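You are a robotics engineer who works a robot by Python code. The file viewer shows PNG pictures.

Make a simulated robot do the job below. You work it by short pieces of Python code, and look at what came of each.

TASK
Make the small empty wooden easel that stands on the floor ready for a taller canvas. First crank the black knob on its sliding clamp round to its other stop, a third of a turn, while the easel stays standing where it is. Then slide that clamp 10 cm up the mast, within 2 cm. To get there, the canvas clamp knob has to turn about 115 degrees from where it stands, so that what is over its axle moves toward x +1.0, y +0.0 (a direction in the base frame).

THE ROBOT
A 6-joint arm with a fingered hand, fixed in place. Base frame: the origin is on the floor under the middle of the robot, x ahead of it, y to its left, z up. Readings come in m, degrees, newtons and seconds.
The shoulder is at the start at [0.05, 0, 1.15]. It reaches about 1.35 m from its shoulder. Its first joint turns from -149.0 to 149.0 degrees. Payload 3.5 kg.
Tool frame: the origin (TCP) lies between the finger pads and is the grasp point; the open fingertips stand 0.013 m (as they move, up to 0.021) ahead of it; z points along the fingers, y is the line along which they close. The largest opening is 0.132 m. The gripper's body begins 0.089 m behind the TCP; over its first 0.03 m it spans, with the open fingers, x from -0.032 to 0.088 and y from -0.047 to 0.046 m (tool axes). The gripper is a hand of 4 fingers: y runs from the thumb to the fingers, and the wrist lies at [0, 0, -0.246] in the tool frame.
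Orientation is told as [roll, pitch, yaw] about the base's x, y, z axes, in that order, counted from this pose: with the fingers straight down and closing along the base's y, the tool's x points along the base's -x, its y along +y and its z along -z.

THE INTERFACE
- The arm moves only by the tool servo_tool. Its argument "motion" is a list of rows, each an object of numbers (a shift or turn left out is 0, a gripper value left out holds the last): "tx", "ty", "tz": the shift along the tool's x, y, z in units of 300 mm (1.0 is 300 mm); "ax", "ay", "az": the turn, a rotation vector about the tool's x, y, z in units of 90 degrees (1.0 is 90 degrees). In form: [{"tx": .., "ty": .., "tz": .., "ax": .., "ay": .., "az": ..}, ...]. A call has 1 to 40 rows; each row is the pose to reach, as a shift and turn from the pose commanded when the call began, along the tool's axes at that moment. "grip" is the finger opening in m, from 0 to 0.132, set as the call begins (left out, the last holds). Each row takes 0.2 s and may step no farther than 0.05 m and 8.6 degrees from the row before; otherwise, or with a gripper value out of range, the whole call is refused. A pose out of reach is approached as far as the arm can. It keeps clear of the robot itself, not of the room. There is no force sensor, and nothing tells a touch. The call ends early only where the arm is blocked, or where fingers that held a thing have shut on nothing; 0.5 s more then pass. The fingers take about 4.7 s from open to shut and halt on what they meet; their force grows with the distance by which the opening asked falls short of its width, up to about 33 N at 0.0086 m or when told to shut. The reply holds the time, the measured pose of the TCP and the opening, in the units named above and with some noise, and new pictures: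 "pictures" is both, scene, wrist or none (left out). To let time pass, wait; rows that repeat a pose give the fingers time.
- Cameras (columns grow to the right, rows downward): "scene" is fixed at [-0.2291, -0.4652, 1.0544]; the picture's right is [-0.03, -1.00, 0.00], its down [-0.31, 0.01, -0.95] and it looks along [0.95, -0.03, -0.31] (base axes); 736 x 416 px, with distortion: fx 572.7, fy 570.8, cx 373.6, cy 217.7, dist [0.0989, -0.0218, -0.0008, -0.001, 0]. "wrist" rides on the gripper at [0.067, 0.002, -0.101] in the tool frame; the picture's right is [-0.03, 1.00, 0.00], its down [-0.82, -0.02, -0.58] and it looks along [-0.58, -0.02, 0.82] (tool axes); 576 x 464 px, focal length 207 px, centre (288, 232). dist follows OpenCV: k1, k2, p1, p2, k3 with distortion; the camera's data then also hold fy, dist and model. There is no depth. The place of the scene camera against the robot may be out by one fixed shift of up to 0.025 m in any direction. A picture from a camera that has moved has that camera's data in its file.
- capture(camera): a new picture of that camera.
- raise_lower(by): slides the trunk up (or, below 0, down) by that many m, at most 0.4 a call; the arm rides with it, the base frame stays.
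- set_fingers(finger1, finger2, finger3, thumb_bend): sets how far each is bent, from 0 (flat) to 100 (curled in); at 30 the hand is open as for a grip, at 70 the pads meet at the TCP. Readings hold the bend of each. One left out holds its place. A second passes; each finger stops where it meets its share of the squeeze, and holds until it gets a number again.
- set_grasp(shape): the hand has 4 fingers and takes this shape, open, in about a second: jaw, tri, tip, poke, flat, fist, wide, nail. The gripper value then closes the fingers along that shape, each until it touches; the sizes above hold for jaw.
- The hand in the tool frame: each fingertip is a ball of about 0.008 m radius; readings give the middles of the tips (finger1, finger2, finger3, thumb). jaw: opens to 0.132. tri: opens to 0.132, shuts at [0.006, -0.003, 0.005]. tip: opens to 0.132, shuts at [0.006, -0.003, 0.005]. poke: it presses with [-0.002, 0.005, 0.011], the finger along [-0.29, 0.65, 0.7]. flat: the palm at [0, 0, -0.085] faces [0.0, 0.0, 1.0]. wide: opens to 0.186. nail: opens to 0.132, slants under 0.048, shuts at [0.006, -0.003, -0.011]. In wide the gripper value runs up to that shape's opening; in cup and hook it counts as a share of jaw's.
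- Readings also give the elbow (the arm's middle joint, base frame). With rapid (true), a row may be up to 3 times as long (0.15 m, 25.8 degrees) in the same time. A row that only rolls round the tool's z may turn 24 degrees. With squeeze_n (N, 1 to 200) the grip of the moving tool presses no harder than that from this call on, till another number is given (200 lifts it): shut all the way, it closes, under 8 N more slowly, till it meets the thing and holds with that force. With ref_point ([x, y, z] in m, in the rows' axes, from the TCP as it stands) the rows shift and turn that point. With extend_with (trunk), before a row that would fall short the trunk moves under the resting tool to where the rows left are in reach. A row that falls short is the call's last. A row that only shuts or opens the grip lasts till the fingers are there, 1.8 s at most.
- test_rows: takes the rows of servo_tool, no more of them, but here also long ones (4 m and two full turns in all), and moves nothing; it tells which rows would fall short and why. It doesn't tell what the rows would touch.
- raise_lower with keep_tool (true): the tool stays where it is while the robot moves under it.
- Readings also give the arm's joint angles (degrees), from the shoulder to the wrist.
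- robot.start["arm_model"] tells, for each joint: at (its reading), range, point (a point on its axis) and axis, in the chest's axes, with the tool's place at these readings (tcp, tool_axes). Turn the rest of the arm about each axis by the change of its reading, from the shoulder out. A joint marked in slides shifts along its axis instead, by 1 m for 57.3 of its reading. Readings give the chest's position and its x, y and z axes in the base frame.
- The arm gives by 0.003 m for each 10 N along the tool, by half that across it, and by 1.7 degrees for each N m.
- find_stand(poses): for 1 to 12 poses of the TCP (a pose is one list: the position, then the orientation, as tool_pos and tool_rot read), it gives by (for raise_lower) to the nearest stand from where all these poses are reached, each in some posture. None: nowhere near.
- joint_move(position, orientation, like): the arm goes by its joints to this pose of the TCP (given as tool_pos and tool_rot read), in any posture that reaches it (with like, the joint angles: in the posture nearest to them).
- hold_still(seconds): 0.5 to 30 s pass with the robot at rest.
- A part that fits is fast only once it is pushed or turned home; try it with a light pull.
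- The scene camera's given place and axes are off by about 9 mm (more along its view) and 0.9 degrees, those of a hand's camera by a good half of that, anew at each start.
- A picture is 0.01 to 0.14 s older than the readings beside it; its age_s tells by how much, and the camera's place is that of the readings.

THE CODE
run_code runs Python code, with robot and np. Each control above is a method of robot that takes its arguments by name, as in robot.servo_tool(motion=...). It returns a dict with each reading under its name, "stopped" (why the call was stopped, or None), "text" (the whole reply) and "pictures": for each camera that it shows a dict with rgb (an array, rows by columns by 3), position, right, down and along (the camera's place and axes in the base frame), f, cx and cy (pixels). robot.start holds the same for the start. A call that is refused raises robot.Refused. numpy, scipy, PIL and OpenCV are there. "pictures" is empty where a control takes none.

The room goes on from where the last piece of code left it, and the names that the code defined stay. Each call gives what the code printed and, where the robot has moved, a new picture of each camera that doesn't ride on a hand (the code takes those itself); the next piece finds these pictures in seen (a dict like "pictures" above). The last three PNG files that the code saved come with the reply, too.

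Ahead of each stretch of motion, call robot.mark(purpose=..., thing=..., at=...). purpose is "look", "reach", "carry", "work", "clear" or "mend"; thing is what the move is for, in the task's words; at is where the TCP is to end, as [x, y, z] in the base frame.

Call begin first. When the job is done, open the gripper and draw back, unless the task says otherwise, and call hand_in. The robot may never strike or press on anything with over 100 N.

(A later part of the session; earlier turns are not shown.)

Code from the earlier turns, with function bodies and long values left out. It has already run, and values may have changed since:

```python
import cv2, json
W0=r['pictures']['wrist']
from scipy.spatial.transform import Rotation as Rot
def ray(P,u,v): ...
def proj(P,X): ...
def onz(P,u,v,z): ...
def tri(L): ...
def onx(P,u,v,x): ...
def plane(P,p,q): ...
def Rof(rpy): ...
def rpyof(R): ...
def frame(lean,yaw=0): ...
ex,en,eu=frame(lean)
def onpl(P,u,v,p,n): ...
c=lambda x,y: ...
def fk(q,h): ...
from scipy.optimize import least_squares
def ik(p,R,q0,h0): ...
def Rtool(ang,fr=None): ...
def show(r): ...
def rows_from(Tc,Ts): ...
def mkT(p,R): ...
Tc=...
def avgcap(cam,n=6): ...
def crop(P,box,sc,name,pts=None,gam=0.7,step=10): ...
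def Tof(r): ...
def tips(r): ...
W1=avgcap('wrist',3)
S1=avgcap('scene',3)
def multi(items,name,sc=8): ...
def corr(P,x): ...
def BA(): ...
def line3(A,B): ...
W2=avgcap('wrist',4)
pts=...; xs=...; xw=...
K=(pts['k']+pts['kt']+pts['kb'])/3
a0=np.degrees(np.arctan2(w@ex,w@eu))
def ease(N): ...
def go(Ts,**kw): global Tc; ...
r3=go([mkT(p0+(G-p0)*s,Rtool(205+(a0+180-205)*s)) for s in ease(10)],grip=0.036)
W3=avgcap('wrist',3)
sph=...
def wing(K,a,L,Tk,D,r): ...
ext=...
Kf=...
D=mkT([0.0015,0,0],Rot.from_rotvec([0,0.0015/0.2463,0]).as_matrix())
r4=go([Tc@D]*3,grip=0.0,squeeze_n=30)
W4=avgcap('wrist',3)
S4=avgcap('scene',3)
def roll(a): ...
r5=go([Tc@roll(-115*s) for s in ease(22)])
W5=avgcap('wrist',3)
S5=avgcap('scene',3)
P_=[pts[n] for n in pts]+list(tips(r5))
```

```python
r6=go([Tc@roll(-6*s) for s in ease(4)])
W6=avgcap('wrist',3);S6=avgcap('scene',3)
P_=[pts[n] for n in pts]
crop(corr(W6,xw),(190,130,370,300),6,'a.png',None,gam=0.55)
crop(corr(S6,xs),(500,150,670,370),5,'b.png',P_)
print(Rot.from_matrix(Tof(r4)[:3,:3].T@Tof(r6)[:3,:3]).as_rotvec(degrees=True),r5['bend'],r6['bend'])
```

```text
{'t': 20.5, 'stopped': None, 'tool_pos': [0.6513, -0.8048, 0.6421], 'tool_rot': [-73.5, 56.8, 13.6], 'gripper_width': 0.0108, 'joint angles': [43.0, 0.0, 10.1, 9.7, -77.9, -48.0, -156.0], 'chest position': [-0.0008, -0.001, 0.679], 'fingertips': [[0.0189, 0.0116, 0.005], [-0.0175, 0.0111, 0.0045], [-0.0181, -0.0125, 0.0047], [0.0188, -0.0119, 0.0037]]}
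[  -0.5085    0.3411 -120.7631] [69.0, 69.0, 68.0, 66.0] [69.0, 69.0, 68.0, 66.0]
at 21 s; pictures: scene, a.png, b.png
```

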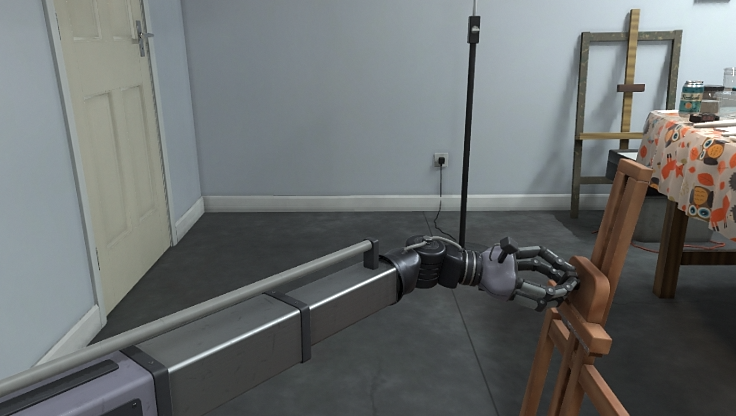

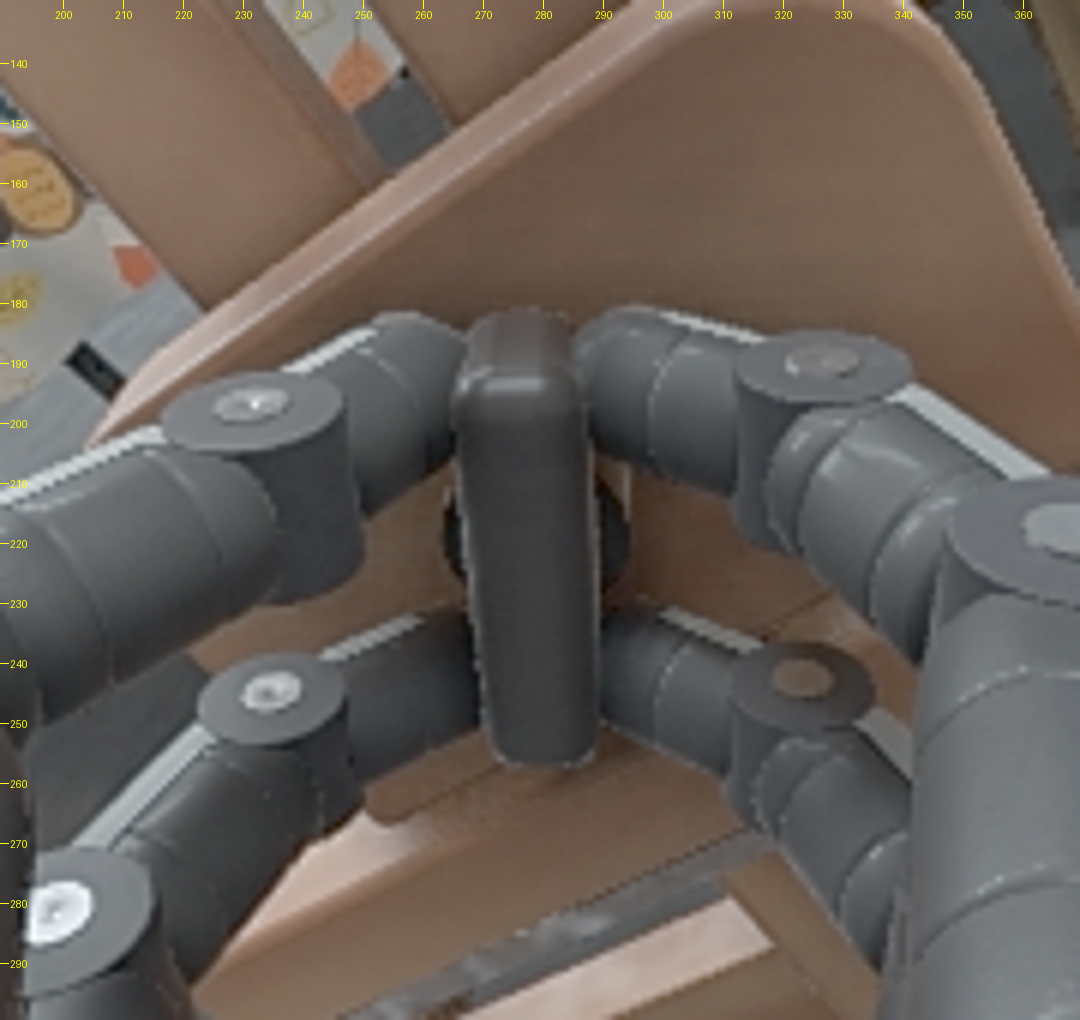

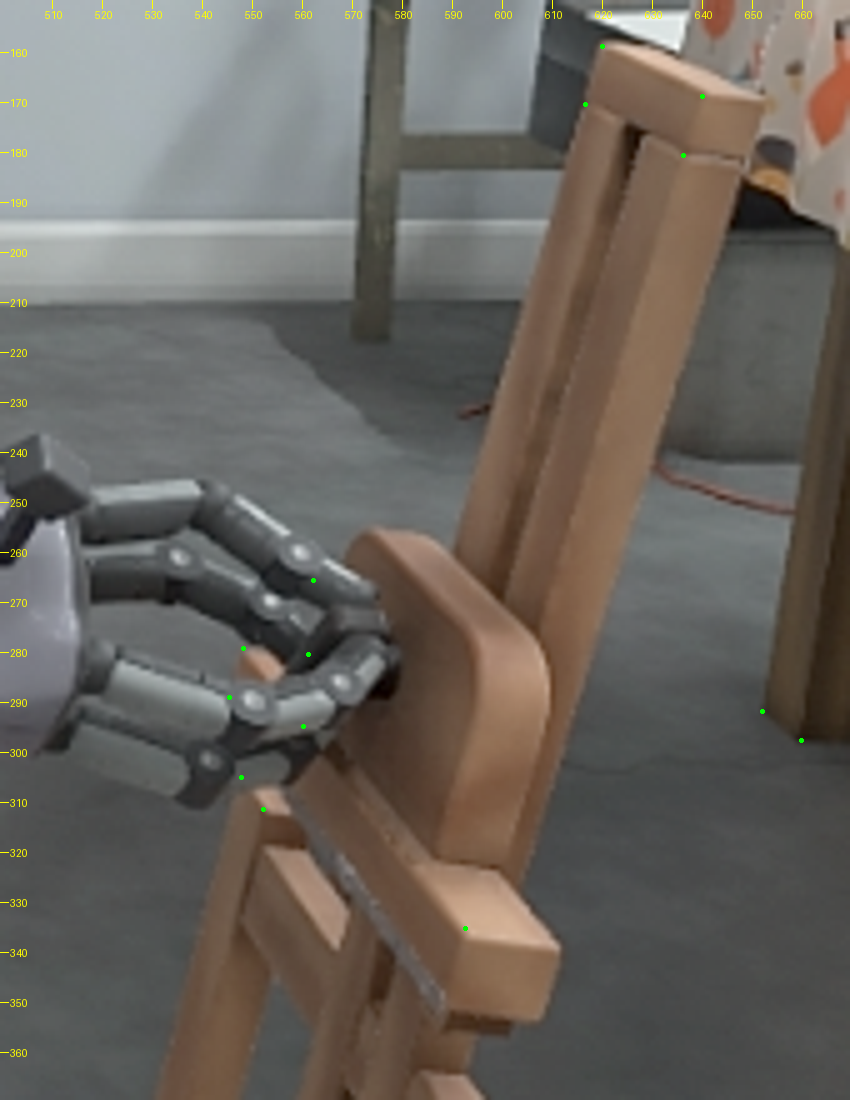

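```python
def gray(P): return cv2.cvtColor(P['rgb'],cv2.COLOR_RGB2GRAY).astype(np.float32)
def shift(A,B,box):
    a=gray(A);b=gray(B);M=np.array([[1,0,box[0]],[0,1,box[1]]],np.float32)
    cc,M=cv2.findTransformECC(a[box[1]:box[3],box[0]:box[2]].copy(),b,M,cv2.MOTION_TRANSLATION,(3,200,1e-6),None,1)
    return np.round(M[:,2]-box[:2],2),round(cc,3)
print('wing near end',shift(W5,W6,(263,186,289,204)),'far end',shift(W5,W6,(267,236,292,259)))
for S in(S4,S5,S6):print('mast top',shift(S1,S,(612,156,652,190)),'clamp end',shift(S1,S,(588,325,614,356)))
```

```text
wing near end (array([ 0.24, -0.23]), 0.975) far end (array([-0.03, -0.06]), 0.956)
mast top (array([-0.,  0.]), 1.0) clamp end (array([ 0.01, -0.  ]), 1.0)
mast top (array([-0.02, -0.01]), 0.999) clamp end (array([-0.31,  1.18]), 0.995)
mast top (array([-0.02, -0.01]), 0.999) clamp end (array([-0.3 ,  1.19]), 0.995)
at 21 s; pictures: none, as the robot has not moved
```

```python
r7=go([Tc@roll(-3*s) for s in ease(3)])
W7=avgcap('wrist',3);S7=avgcap('scene',3)
print('wing near end',shift(W5,W7,(263,186,289,204)),'far end',shift(W5,W7,(267,236,292,259)))
print('mast top',shift(S1,S7,(612,156,652,190)),'clamp end',shift(S1,S7,(588,325,614,356)))
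crop(corr(W7,xw),(190,130,370,300),6,'a.png',None,gam=0.55)
print(Rot.from_matrix(Tof(r4)[:3,:3].T@Tof(r7)[:3,:3]).as_rotvec(degrees=True),r7['bend'])
```

```text
{'t': 21.4, 'stopped': None, 'tool_pos': [0.6513, -0.8048, 0.6417], 'tool_rot': [-72.1, 59.1, 15.1], 'gripper_width': 0.0109, 'joint angles': [43.0, 0.0, 10.1, 9.7, -77.8, -48.0, -158.5], 'chest position': [-0.0008, -0.001, 0.679], 'fingertips': [[0.0186, 0.0117, 0.0049], [-0.0179, 0.0102, 0.0038], [-0.0171, -0.0119, 0.0044], [0.0184, -0.0105, 0.0042]]}
wing near end (array([ 1.78, -0.42]), 0.968) far end (array([-1.04, -0.02]), 0.88)
mast top (array([-0.02, -0.01]), 0.999) clamp end (array([-0.41,  1.37]), 0.994)
[  -0.6828    0.4207 -123.1947] [68.0, 69.0, 68.0, 67.0]
at 21 s; pictures: scene, a.png
```

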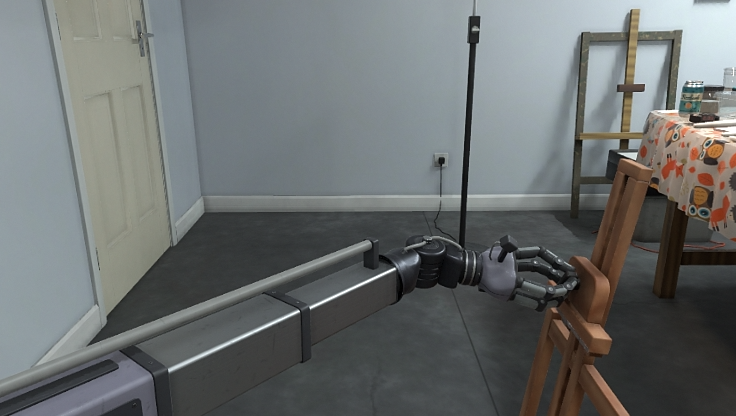

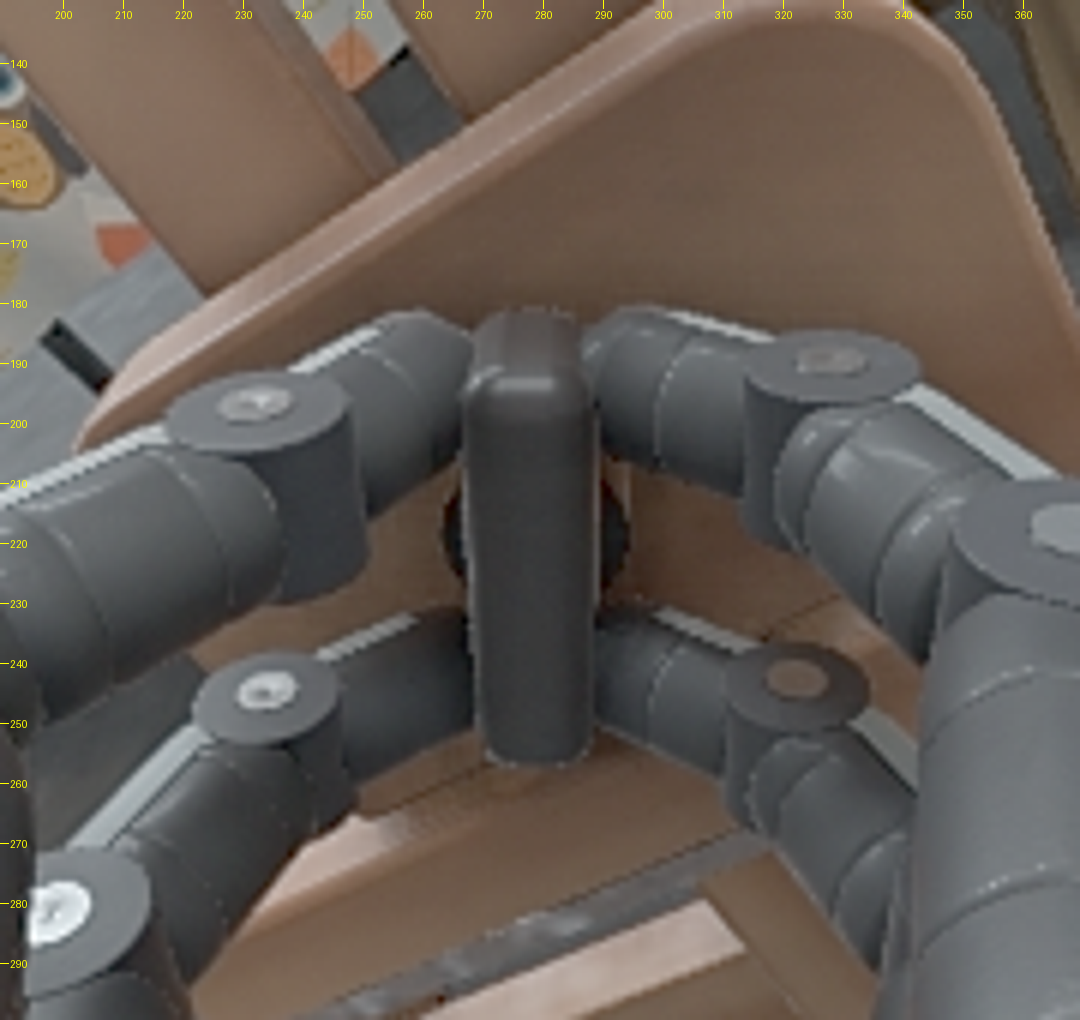

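```python
Tstart=Tc.copy();dz=0.102*eu[2]/5;dy=0.102*eu[1]/5
robot.mark(purpose='work',thing='sliding clamp',at=[float(x) for x in Tc[:3,3]+0.102*eu])
def yshift(d,ro=0):
    T=Tc@roll(ro);T[1,3]+=d;return go([T])
def up():
    r=robot.raise_lower(by=float(dz));Tc[2,3]+=dz;show(r);S=avgcap('scene',2)
    m=shift(S1,S,(612,156,652,190));print('mast top',m);return r,S,m
yshift(dy/2,2)
r8,S8,m=up()
W8=avgcap('wrist',2)
crop(corr(W8,xw),(190,130,370,300),6,'a.png',None,gam=0.55)
crop(corr(S8,xs),(500,150,670,370),5,'b.png',[pts[n] for n in('mt+','mt-','u1','u2')]+[pts['bt-']+eu*d for d in(0,.02,.04,.06,.08,.1)])
```

```text
{'t': 21.9, 'stopped': None, 'tool_pos': [0.6513, -0.8049, 0.6416], 'tool_rot': [-72.9, 57.6, 14.4], 'gripper_width': 0.0107, 'joint angles': [43.0, 0.0, 10.1, 9.7, -77.7, -47.9, -157.1], 'chest position': [-0.0008, -0.0009, 0.679], 'fingertips': [[0.0178, 0.0112, 0.0046], [-0.0181, 0.0107, 0.0038], [-0.0171, -0.0119, 0.0044], [0.0189, -0.012, 0.0033]]}
{'t': 22.7, 'stopped': None, 'tool_pos': [0.6525, -0.8082, 0.6608], 'tool_rot': [-72.7, 57.8, 14.5], 'gripper_width': 0.0106, 'joint angles': [43.1, 0.0, 10.1, 9.7, -77.7, -47.8, -157.3], 'chest position': [-0.0001, -0.0006, 0.7004], 'fingertips': [[0.0182, 0.0117, 0.0047], [-0.0181, 0.0107, 0.0038], [-0.0171, -0.0119, 0.0044], [0.0189, -0.012, 0.0033]]}
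mast top (array([-0.02, -0.01]), 0.999)
at 23 s; pictures: scene, a.png, b.png
```

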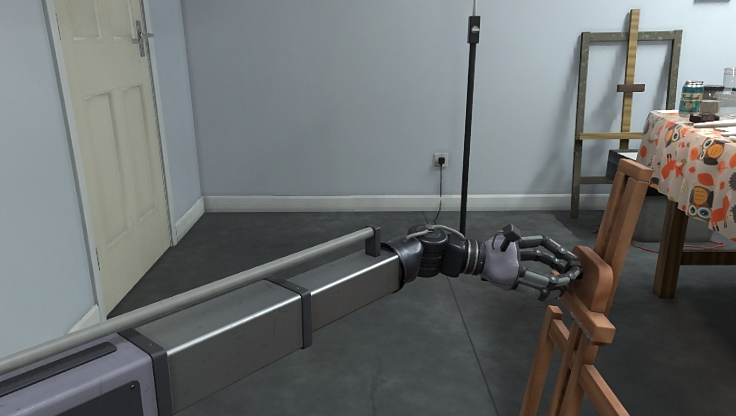

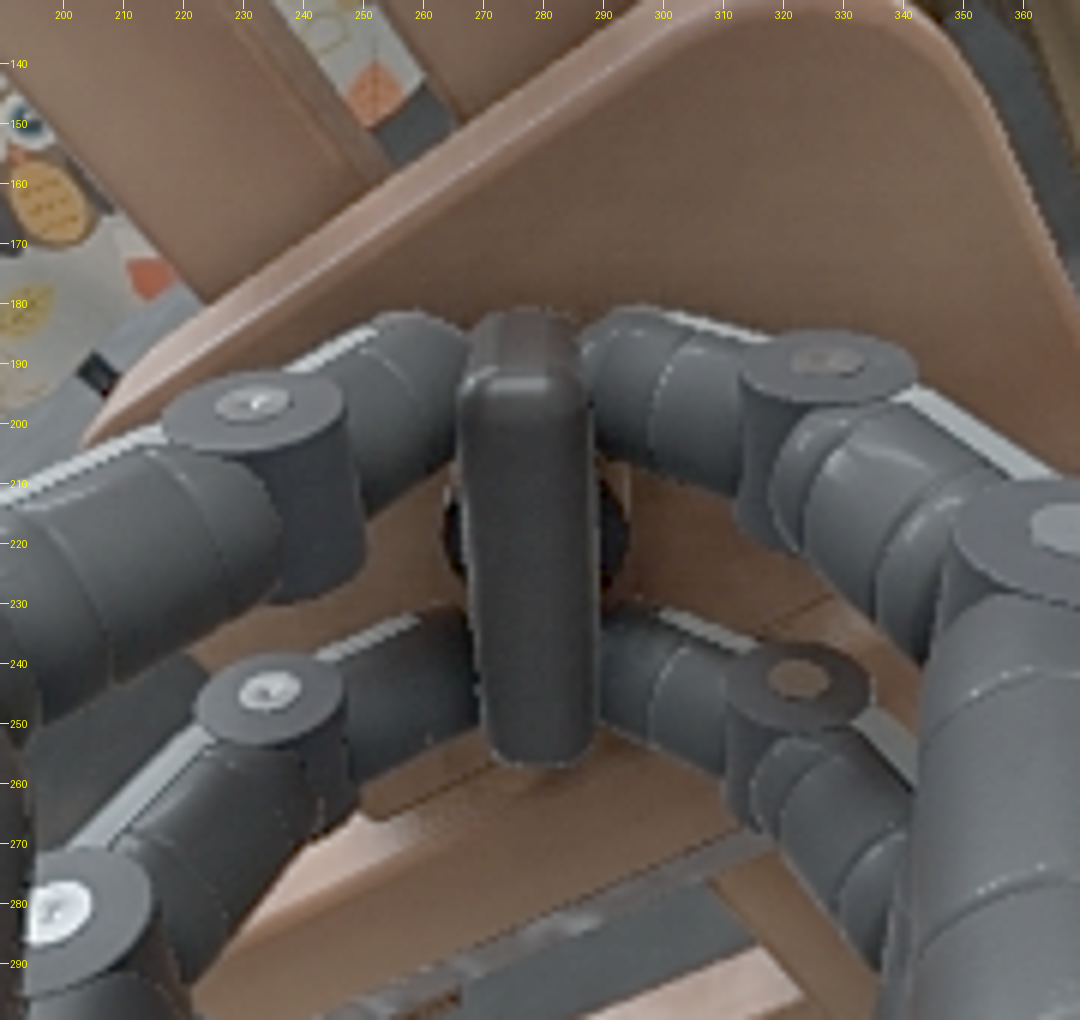

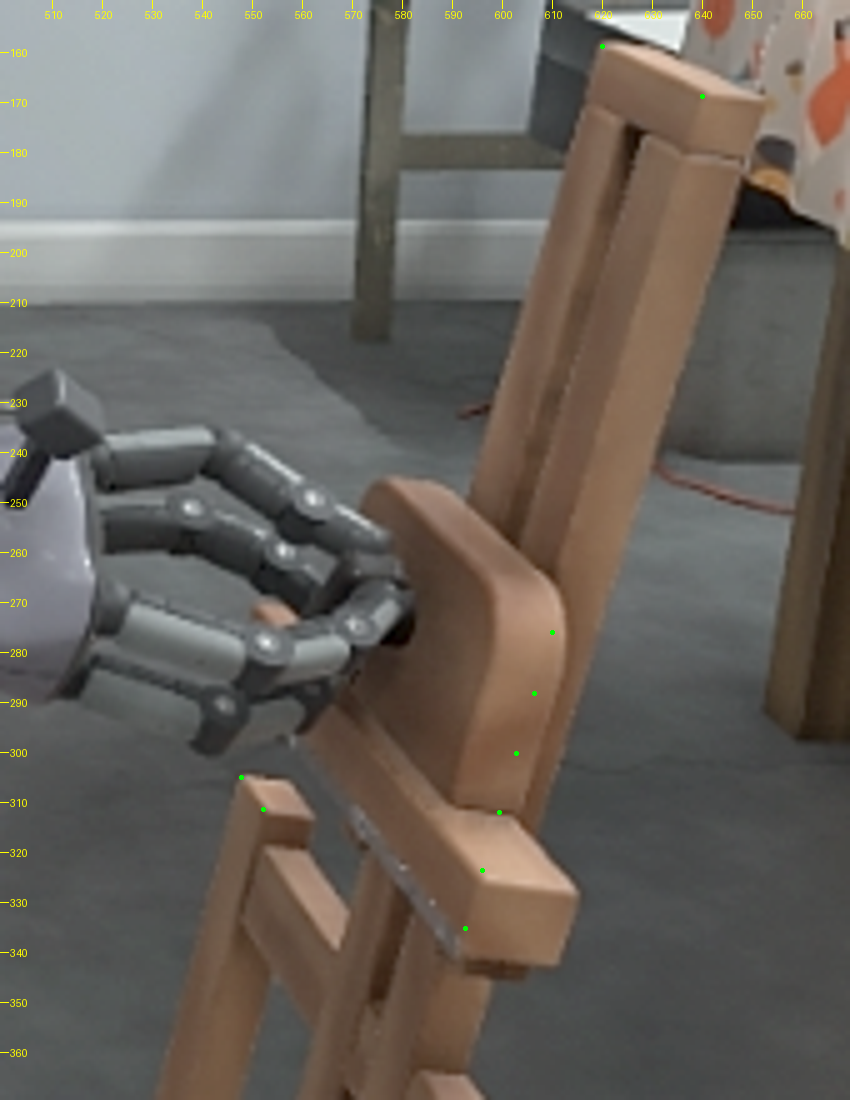

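```python
for i in range(4):
    r=yshift(dy)
    if r is None or r['stopped']:break
    r9,S9,m=up()
    if r9['stopped'] or np.abs(m[0]).max()>2:break
W9=avgcap('wrist',2)
def slid(S):
    a=gray(S1)[333:351,591:609];res=cv2.matchTemplate(gray(S)[240:360,580:640],a,cv2.TM_CCOEFF_NORMED);_,mx,_,loc=cv2.minMaxLoc(res)
    d=np.array([loc[0]+580-591,loc[1]+240-333]);P=corr(S,xs);ds=np.linspace(-.02,.15,171)
    e=np.linalg.norm(proj(P,pts['bt-']+ds[:,None]*eu)-proj(P,pts['bt-'])-d,axis=1);return ds[e.argmin()],e.min(),mx
print(slid(S9))
crop(corr(W9,xw),(190,130,370,300),6,'a.png',None,gam=0.55)
crop(corr(S9,xs),(500,150,670,370),5,'b.png',[pts[n] for n in('mt+','mt-','u1','u2')]+[pts['bt-']+eu*d for d in(0,.08,.1,.12)])
```

```text
{'t': 23.1, 'stopped': None, 'tool_pos': [0.6525, -0.8085, 0.6608], 'tool_rot': [-72.8, 57.8, 14.5], 'gripper_width': 0.0107, 'joint angles': [43.2, 0.0, 10.1, 9.7, -77.7, -47.7, -157.3], 'chest position': [-0.0001, -0.0005, 0.7002], 'fingertips': [[0.0172, 0.0108, 0.0043], [-0.0181, 0.0107, 0.0038], [-0.0171, -0.0119, 0.0044], [0.0189, -0.012, 0.0033]]}
{'t': 24.0, 'stopped': None, 'tool_pos': [0.6517, -0.8104, 0.6796], 'tool_rot': [-73.0, 57.7, 14.3], 'gripper_width': 0.0106, 'joint angles': [43.3, 0.0, 10.2, 9.8, -77.8, -47.6, -157.3], 'chest position': [0.0002, 0.0002, 0.719], 'fingertips': [[0.0178, 0.0113, 0.0052], [-0.0181, 0.0107, 0.0038], [-0.0171, -0.0119, 0.0044], [0.0189, -0.012, 0.0033]]}
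mast top (array([-0.01, -0.  ]), 0.999)
{'t': 24.3, 'stopped': None, 'tool_pos': [0.6516, -0.8105, 0.6795], 'tool_rot': [-73.0, 57.7, 14.3], 'gripper_width': 0.0107, 'joint angles': [43.3, 0.0, 10.2, 9.8, -77.7, -47.5, -157.3], 'chest position': [0.0002, 0.0004, 0.7188], 'fingertips': [[0.0178, 0.0119, 0.0042], [-0.0181, 0.0107, 0.0038], [-0.0171, -0.0119, 0.0044], [0.0189, -0.012, 0.0033]]}
{'t': 25.2, 'stopped': None, 'tool_pos': [0.6514, -0.8135, 0.7004], 'tool_rot': [-73.1, 57.6, 14.2], 'gripper_width': 0.0107, 'joint angles': [43.5, 0.0, 10.2, 9.8, -77.8, -47.4, -157.2], 'chest position': [-0.0005, -0.0003, 0.7403], 'fingertips': [[0.0178, 0.0119, 0.0042], [-0.0181, 0.0107, 0.0038], [-0.0171, -0.0119, 0.0044], [0.0183, -0.0119, 0.0036]]}
mast top (array([-0.03, -0.01]), 0.999)
{'t': 25.5, 'stopped': None, 'tool_pos': [0.6515, -0.8137, 0.7004], 'tool_rot': [-73.0, 57.6, 14.2], 'gripper_width': 0.0107, 'joint angles': [43.5, 0.0, 10.2, 9.8, -77.7, -47.4, -157.2], 'chest position': [-0.0006, -0.0001, 0.7402], 'fingertips': [[0.0178, 0.0119, 0.0042], [-0.0181, 0.0107, 0.0038], [-0.0181, -0.0115, 0.0035], [0.0183, -0.0119, 0.0036]]}
{'t': 26.4, 'stopped': None, 'tool_pos': [0.6524, -0.817, 0.7207], 'tool_rot': [-73.0, 57.6, 14.3], 'gripper_width': 0.0107, 'joint angles': [43.6, 0.0, 10.3, 9.9, -77.7, -47.2, -157.3], 'chest position': [0.0004, -0.0008, 0.7592], 'fingertips': [[0.0178, 0.0119, 0.0042], [-0.0181, 0.0107, 0.0038], [-0.0182, -0.0119, 0.0051], [0.0183, -0.0119, 0.0036]]}
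mast top (array([-0.03,  0.  ]), 0.999)
{'t': 26.7, 'stopped': None, 'tool_pos': [0.6525, -0.8172, 0.7207], 'tool_rot': [-73.0, 57.6, 14.3], 'gripper_width': 0.0107, 'joint angles': [43.6, 0.0, 10.3, 9.9, -77.7, -47.2, -157.3], 'chest position': [0.0003, -0.0006, 0.759], 'fingertips': [[0.0178, 0.0119, 0.0042], [-0.0181, 0.0107, 0.0038], [-0.0178, -0.0114, 0.0044], [0.0183, -0.0119, 0.0036]]}
{'t': 27.6, 'stopped': None, 'tool_pos': [0.6522, -0.8197, 0.7404], 'tool_rot': [-73.1, 57.6, 14.3], 'gripper_width': 0.0107, 'joint angles': [43.7, 0.0, 10.3, 9.9, -77.7, -47.1, -157.3], 'chest position': [0.0005, 0.0006, 0.7797], 'fingertips': [[0.0178, 0.0119, 0.0042], [-0.0181, 0.0107, 0.0038], [-0.018, -0.0121, 0.005], [0.0183, -0.0119, 0.0036]]}
mast top (array([-0.47, -0.14]), 0.983)
(np.float64(0.09799999999999998), np.float64(0.09823739887036109), 0.9899100661277771)
at 28 s; pictures: scene, a.png, b.png
```

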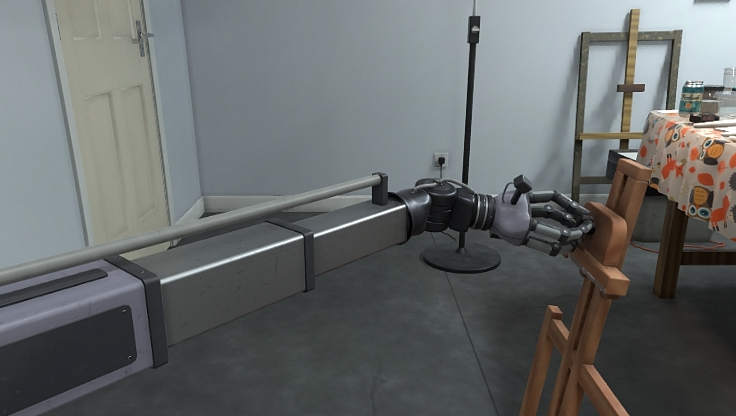

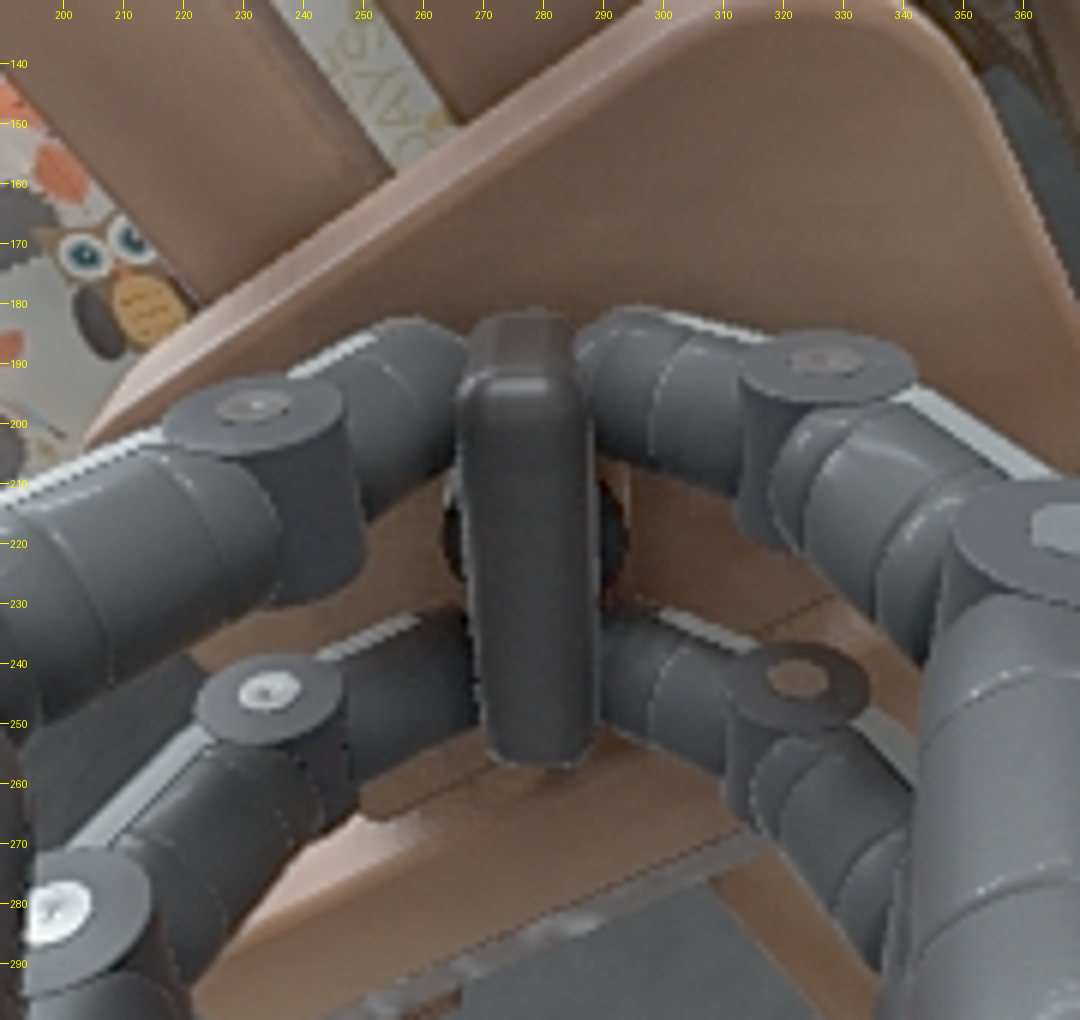

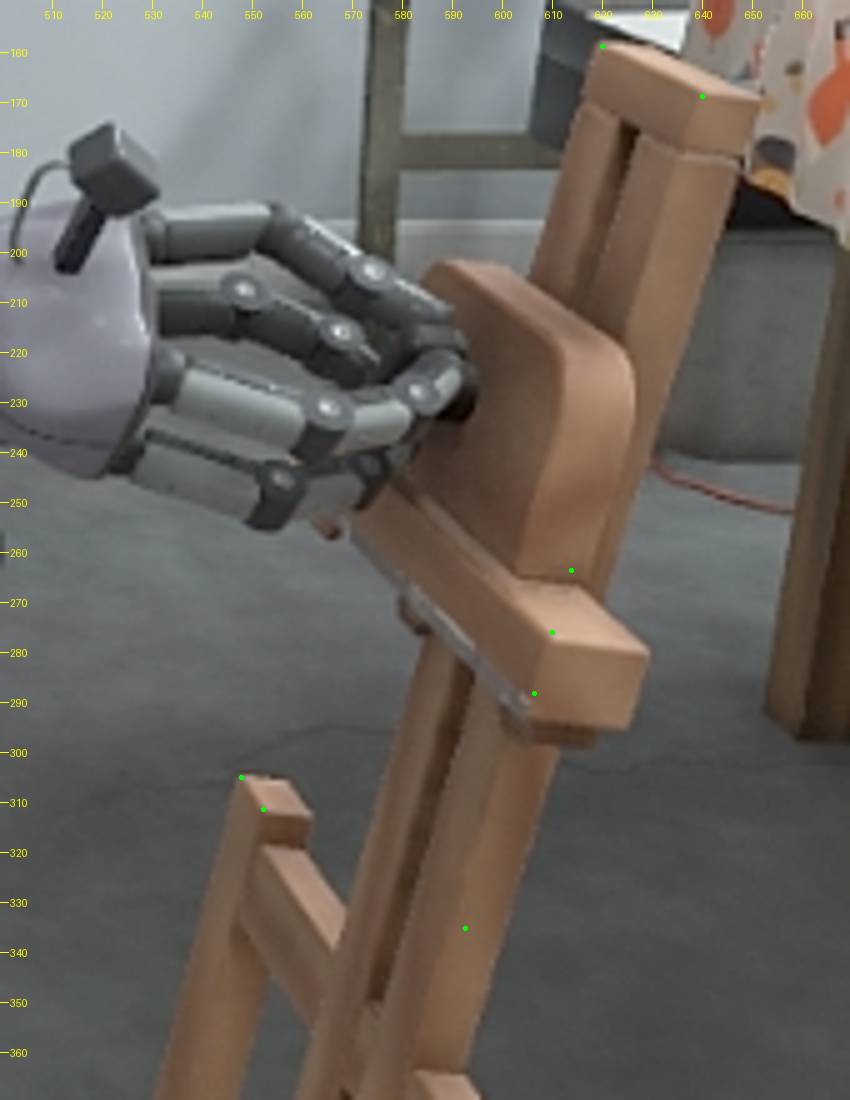

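```python
pe=Tc[:3,3]+[0,0.15,0]
robot.mark(purpose='clear',thing='canvas clamp knob',at=[float(x) for x in pe])
r10=go([Tc.copy()],grip=0.036)
S10=avgcap('scene',2);d=slid(S10);print(d)
if d[0]>0.094:
    p0=Tc[:3,3].copy()
    r11=go([mkT(p0+(pe-p0)*s,Tc[:3,:3]) for s in ease(9)],grip=0.07)
    S11=avgcap('scene',3);W11=avgcap('wrist',3)
    print(slid(S11),'mast top',shift(S1,S11,(612,156,652,190)))
    Kn=Kf+slid(S11)[0]*eu;wx=Rtool(a0+120)[:,0];P_=[Kn,Kn+.025*wx,Kn-.025*wx]+[pts[n] for n in('mt+','mt-','u1','u2')]
    crop(corr(W11,xw),(170,40,400,270),5,'a.png',P_)
    crop(corr(S11,xs),(500,150,670,370),5,'b.png',P_+[pts['bt-']+eu*d for d in(0,.08,.1,.12)])
```

```text
{'t': 28.9, 'stopped': None, 'tool_pos': [0.6517, -0.8161, 0.7415], 'tool_rot': [-73.3, 58.0, 14.2], 'gripper_width': 0.0359, 'joint angles': [43.6, 0.0, 10.3, 9.9, -78.0, -47.2, -157.3], 'chest position': [0.0004, 0.001, 0.7796], 'fingertips': [[0.0185, 0.0258, 0.0051], [-0.0182, 0.0255, 0.0049], [-0.0185, -0.0257, 0.0044], [0.0184, -0.0254, 0.0048]]}
(np.float64(0.09799999999999998), np.float64(0.09823739887036109), 0.9949353933334351)
{'t': 31.0, 'stopped': None, 'tool_pos': [0.6508, -0.667, 0.7422], 'tool_rot': [-73.6, 58.0, 14.0], 'gripper_width': 0.0694, 'joint angles': [35.1, 0.0, 7.5, 7.2, -79.5, -55.5, -155.1], 'chest position': [0.0004, 0.001, 0.7796], 'fingertips': [[0.0183, 0.043, 0.0049], [-0.018, 0.0428, 0.0052], [-0.0179, -0.0434, 0.0053], [0.0184, -0.043, 0.0057]]}
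(np.float64(0.09799999999999998), np.float64(0.09823739887036109), 0.9948527216911316) mast top (array([-0.04, -0.01]), 0.999)
at 31 s; pictures: scene, a.png, b.png
```

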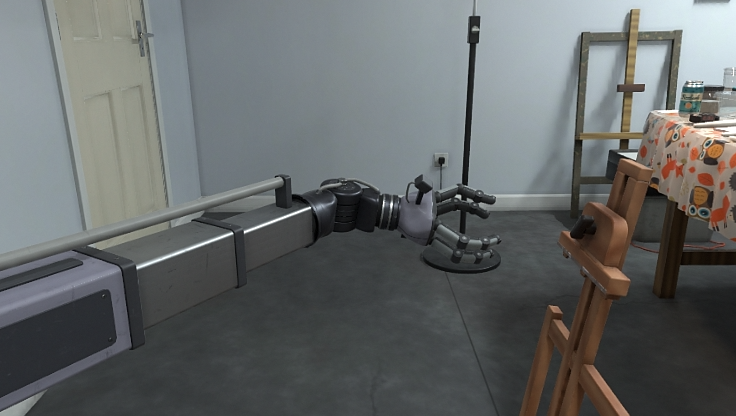

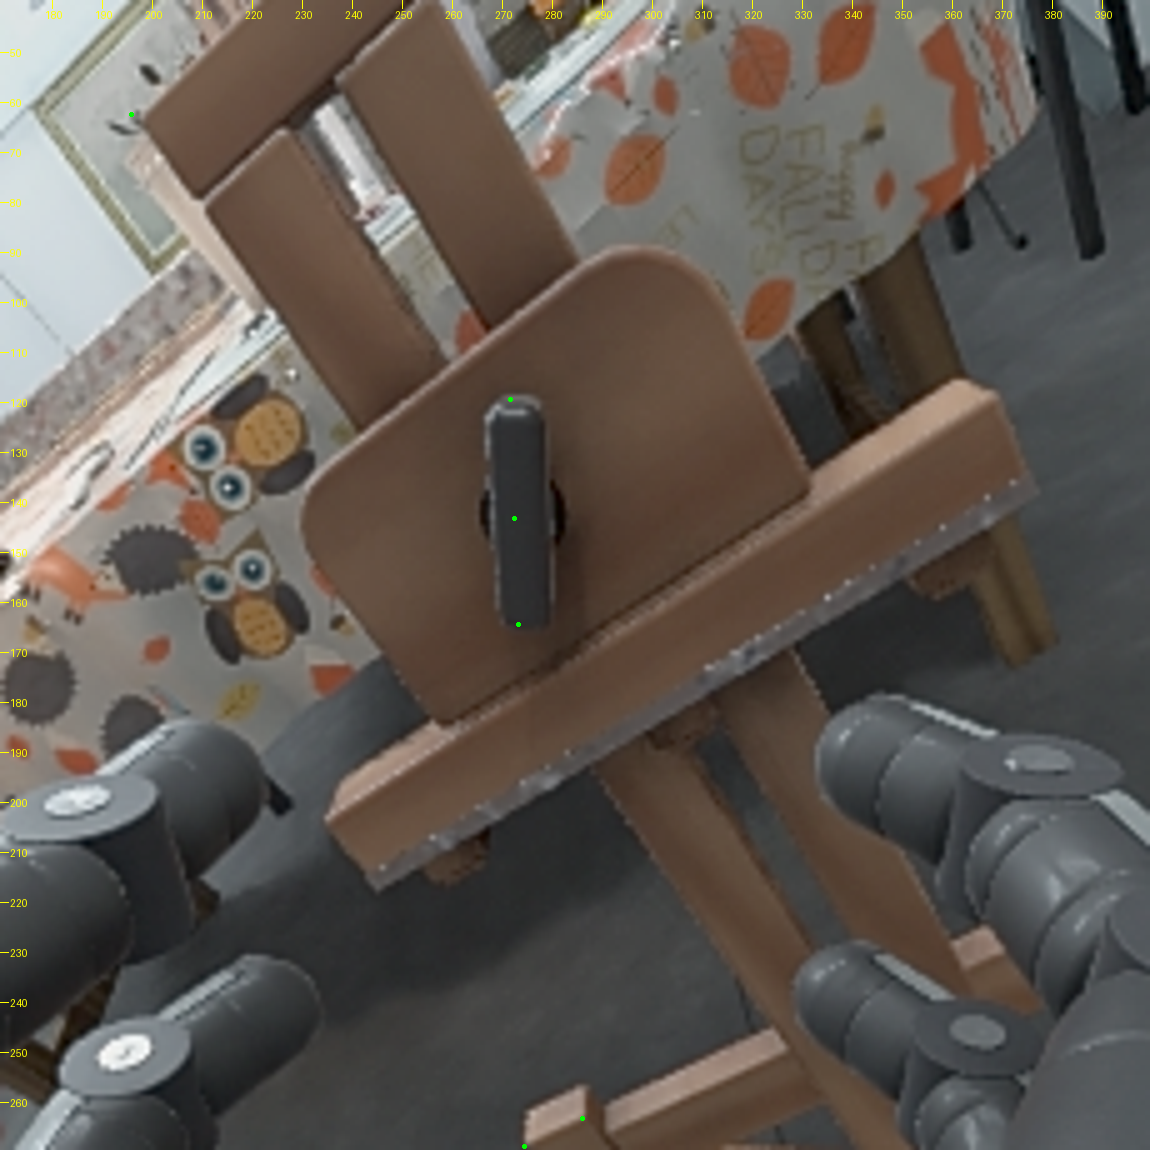

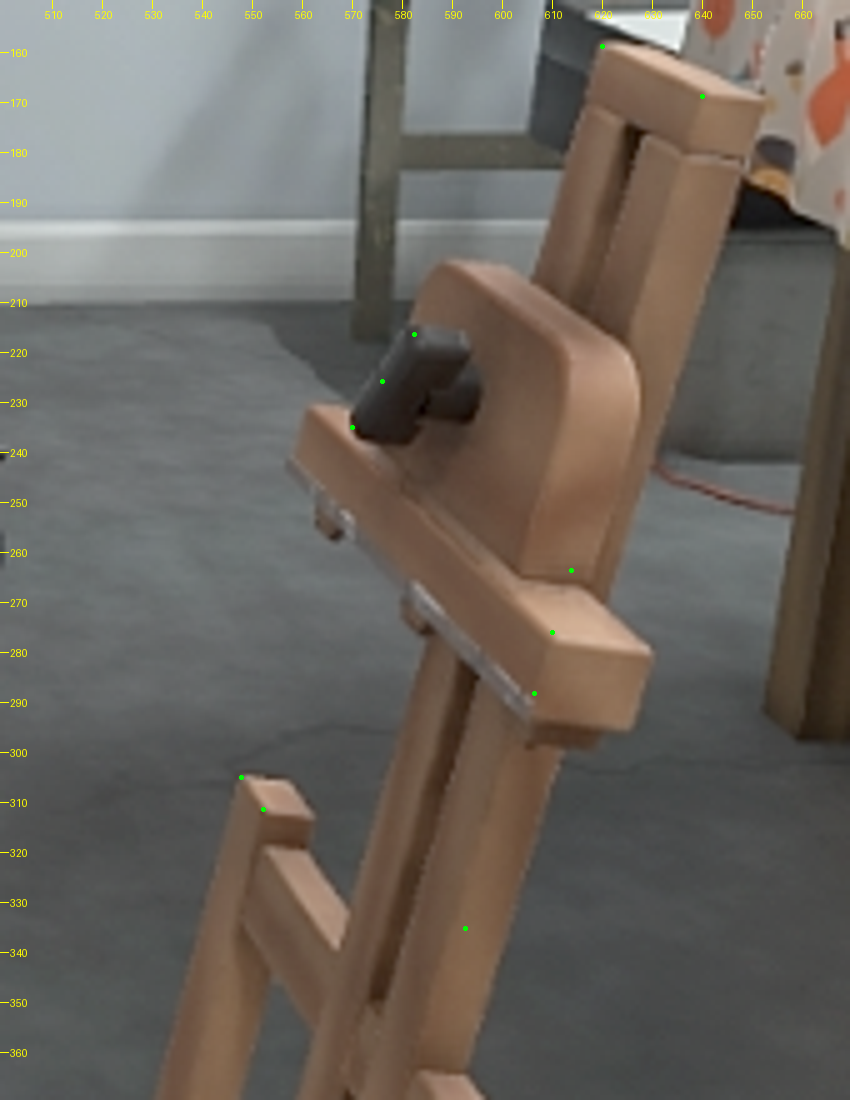

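```python
S12=avgcap('scene',3)
print(shift(S10,S11,(604,262,634,300)),shift(S10,S12,(604,262,634,300)),shift(S11,S12,(566,210,598,242)),slid(S12))
```

```text
(array([-0.05, -0.01]), 0.999) (array([-0.03, -0.02]), 0.999) (array([-0.  , -0.01]), 0.999) (np.float64(0.09799999999999998), np.float64(0.09823739887036109), 0.9948141574859619)
at 31 s; pictures: none, as the robot has not moved
```

Request:
hand_in()

```text
Handed in.
```

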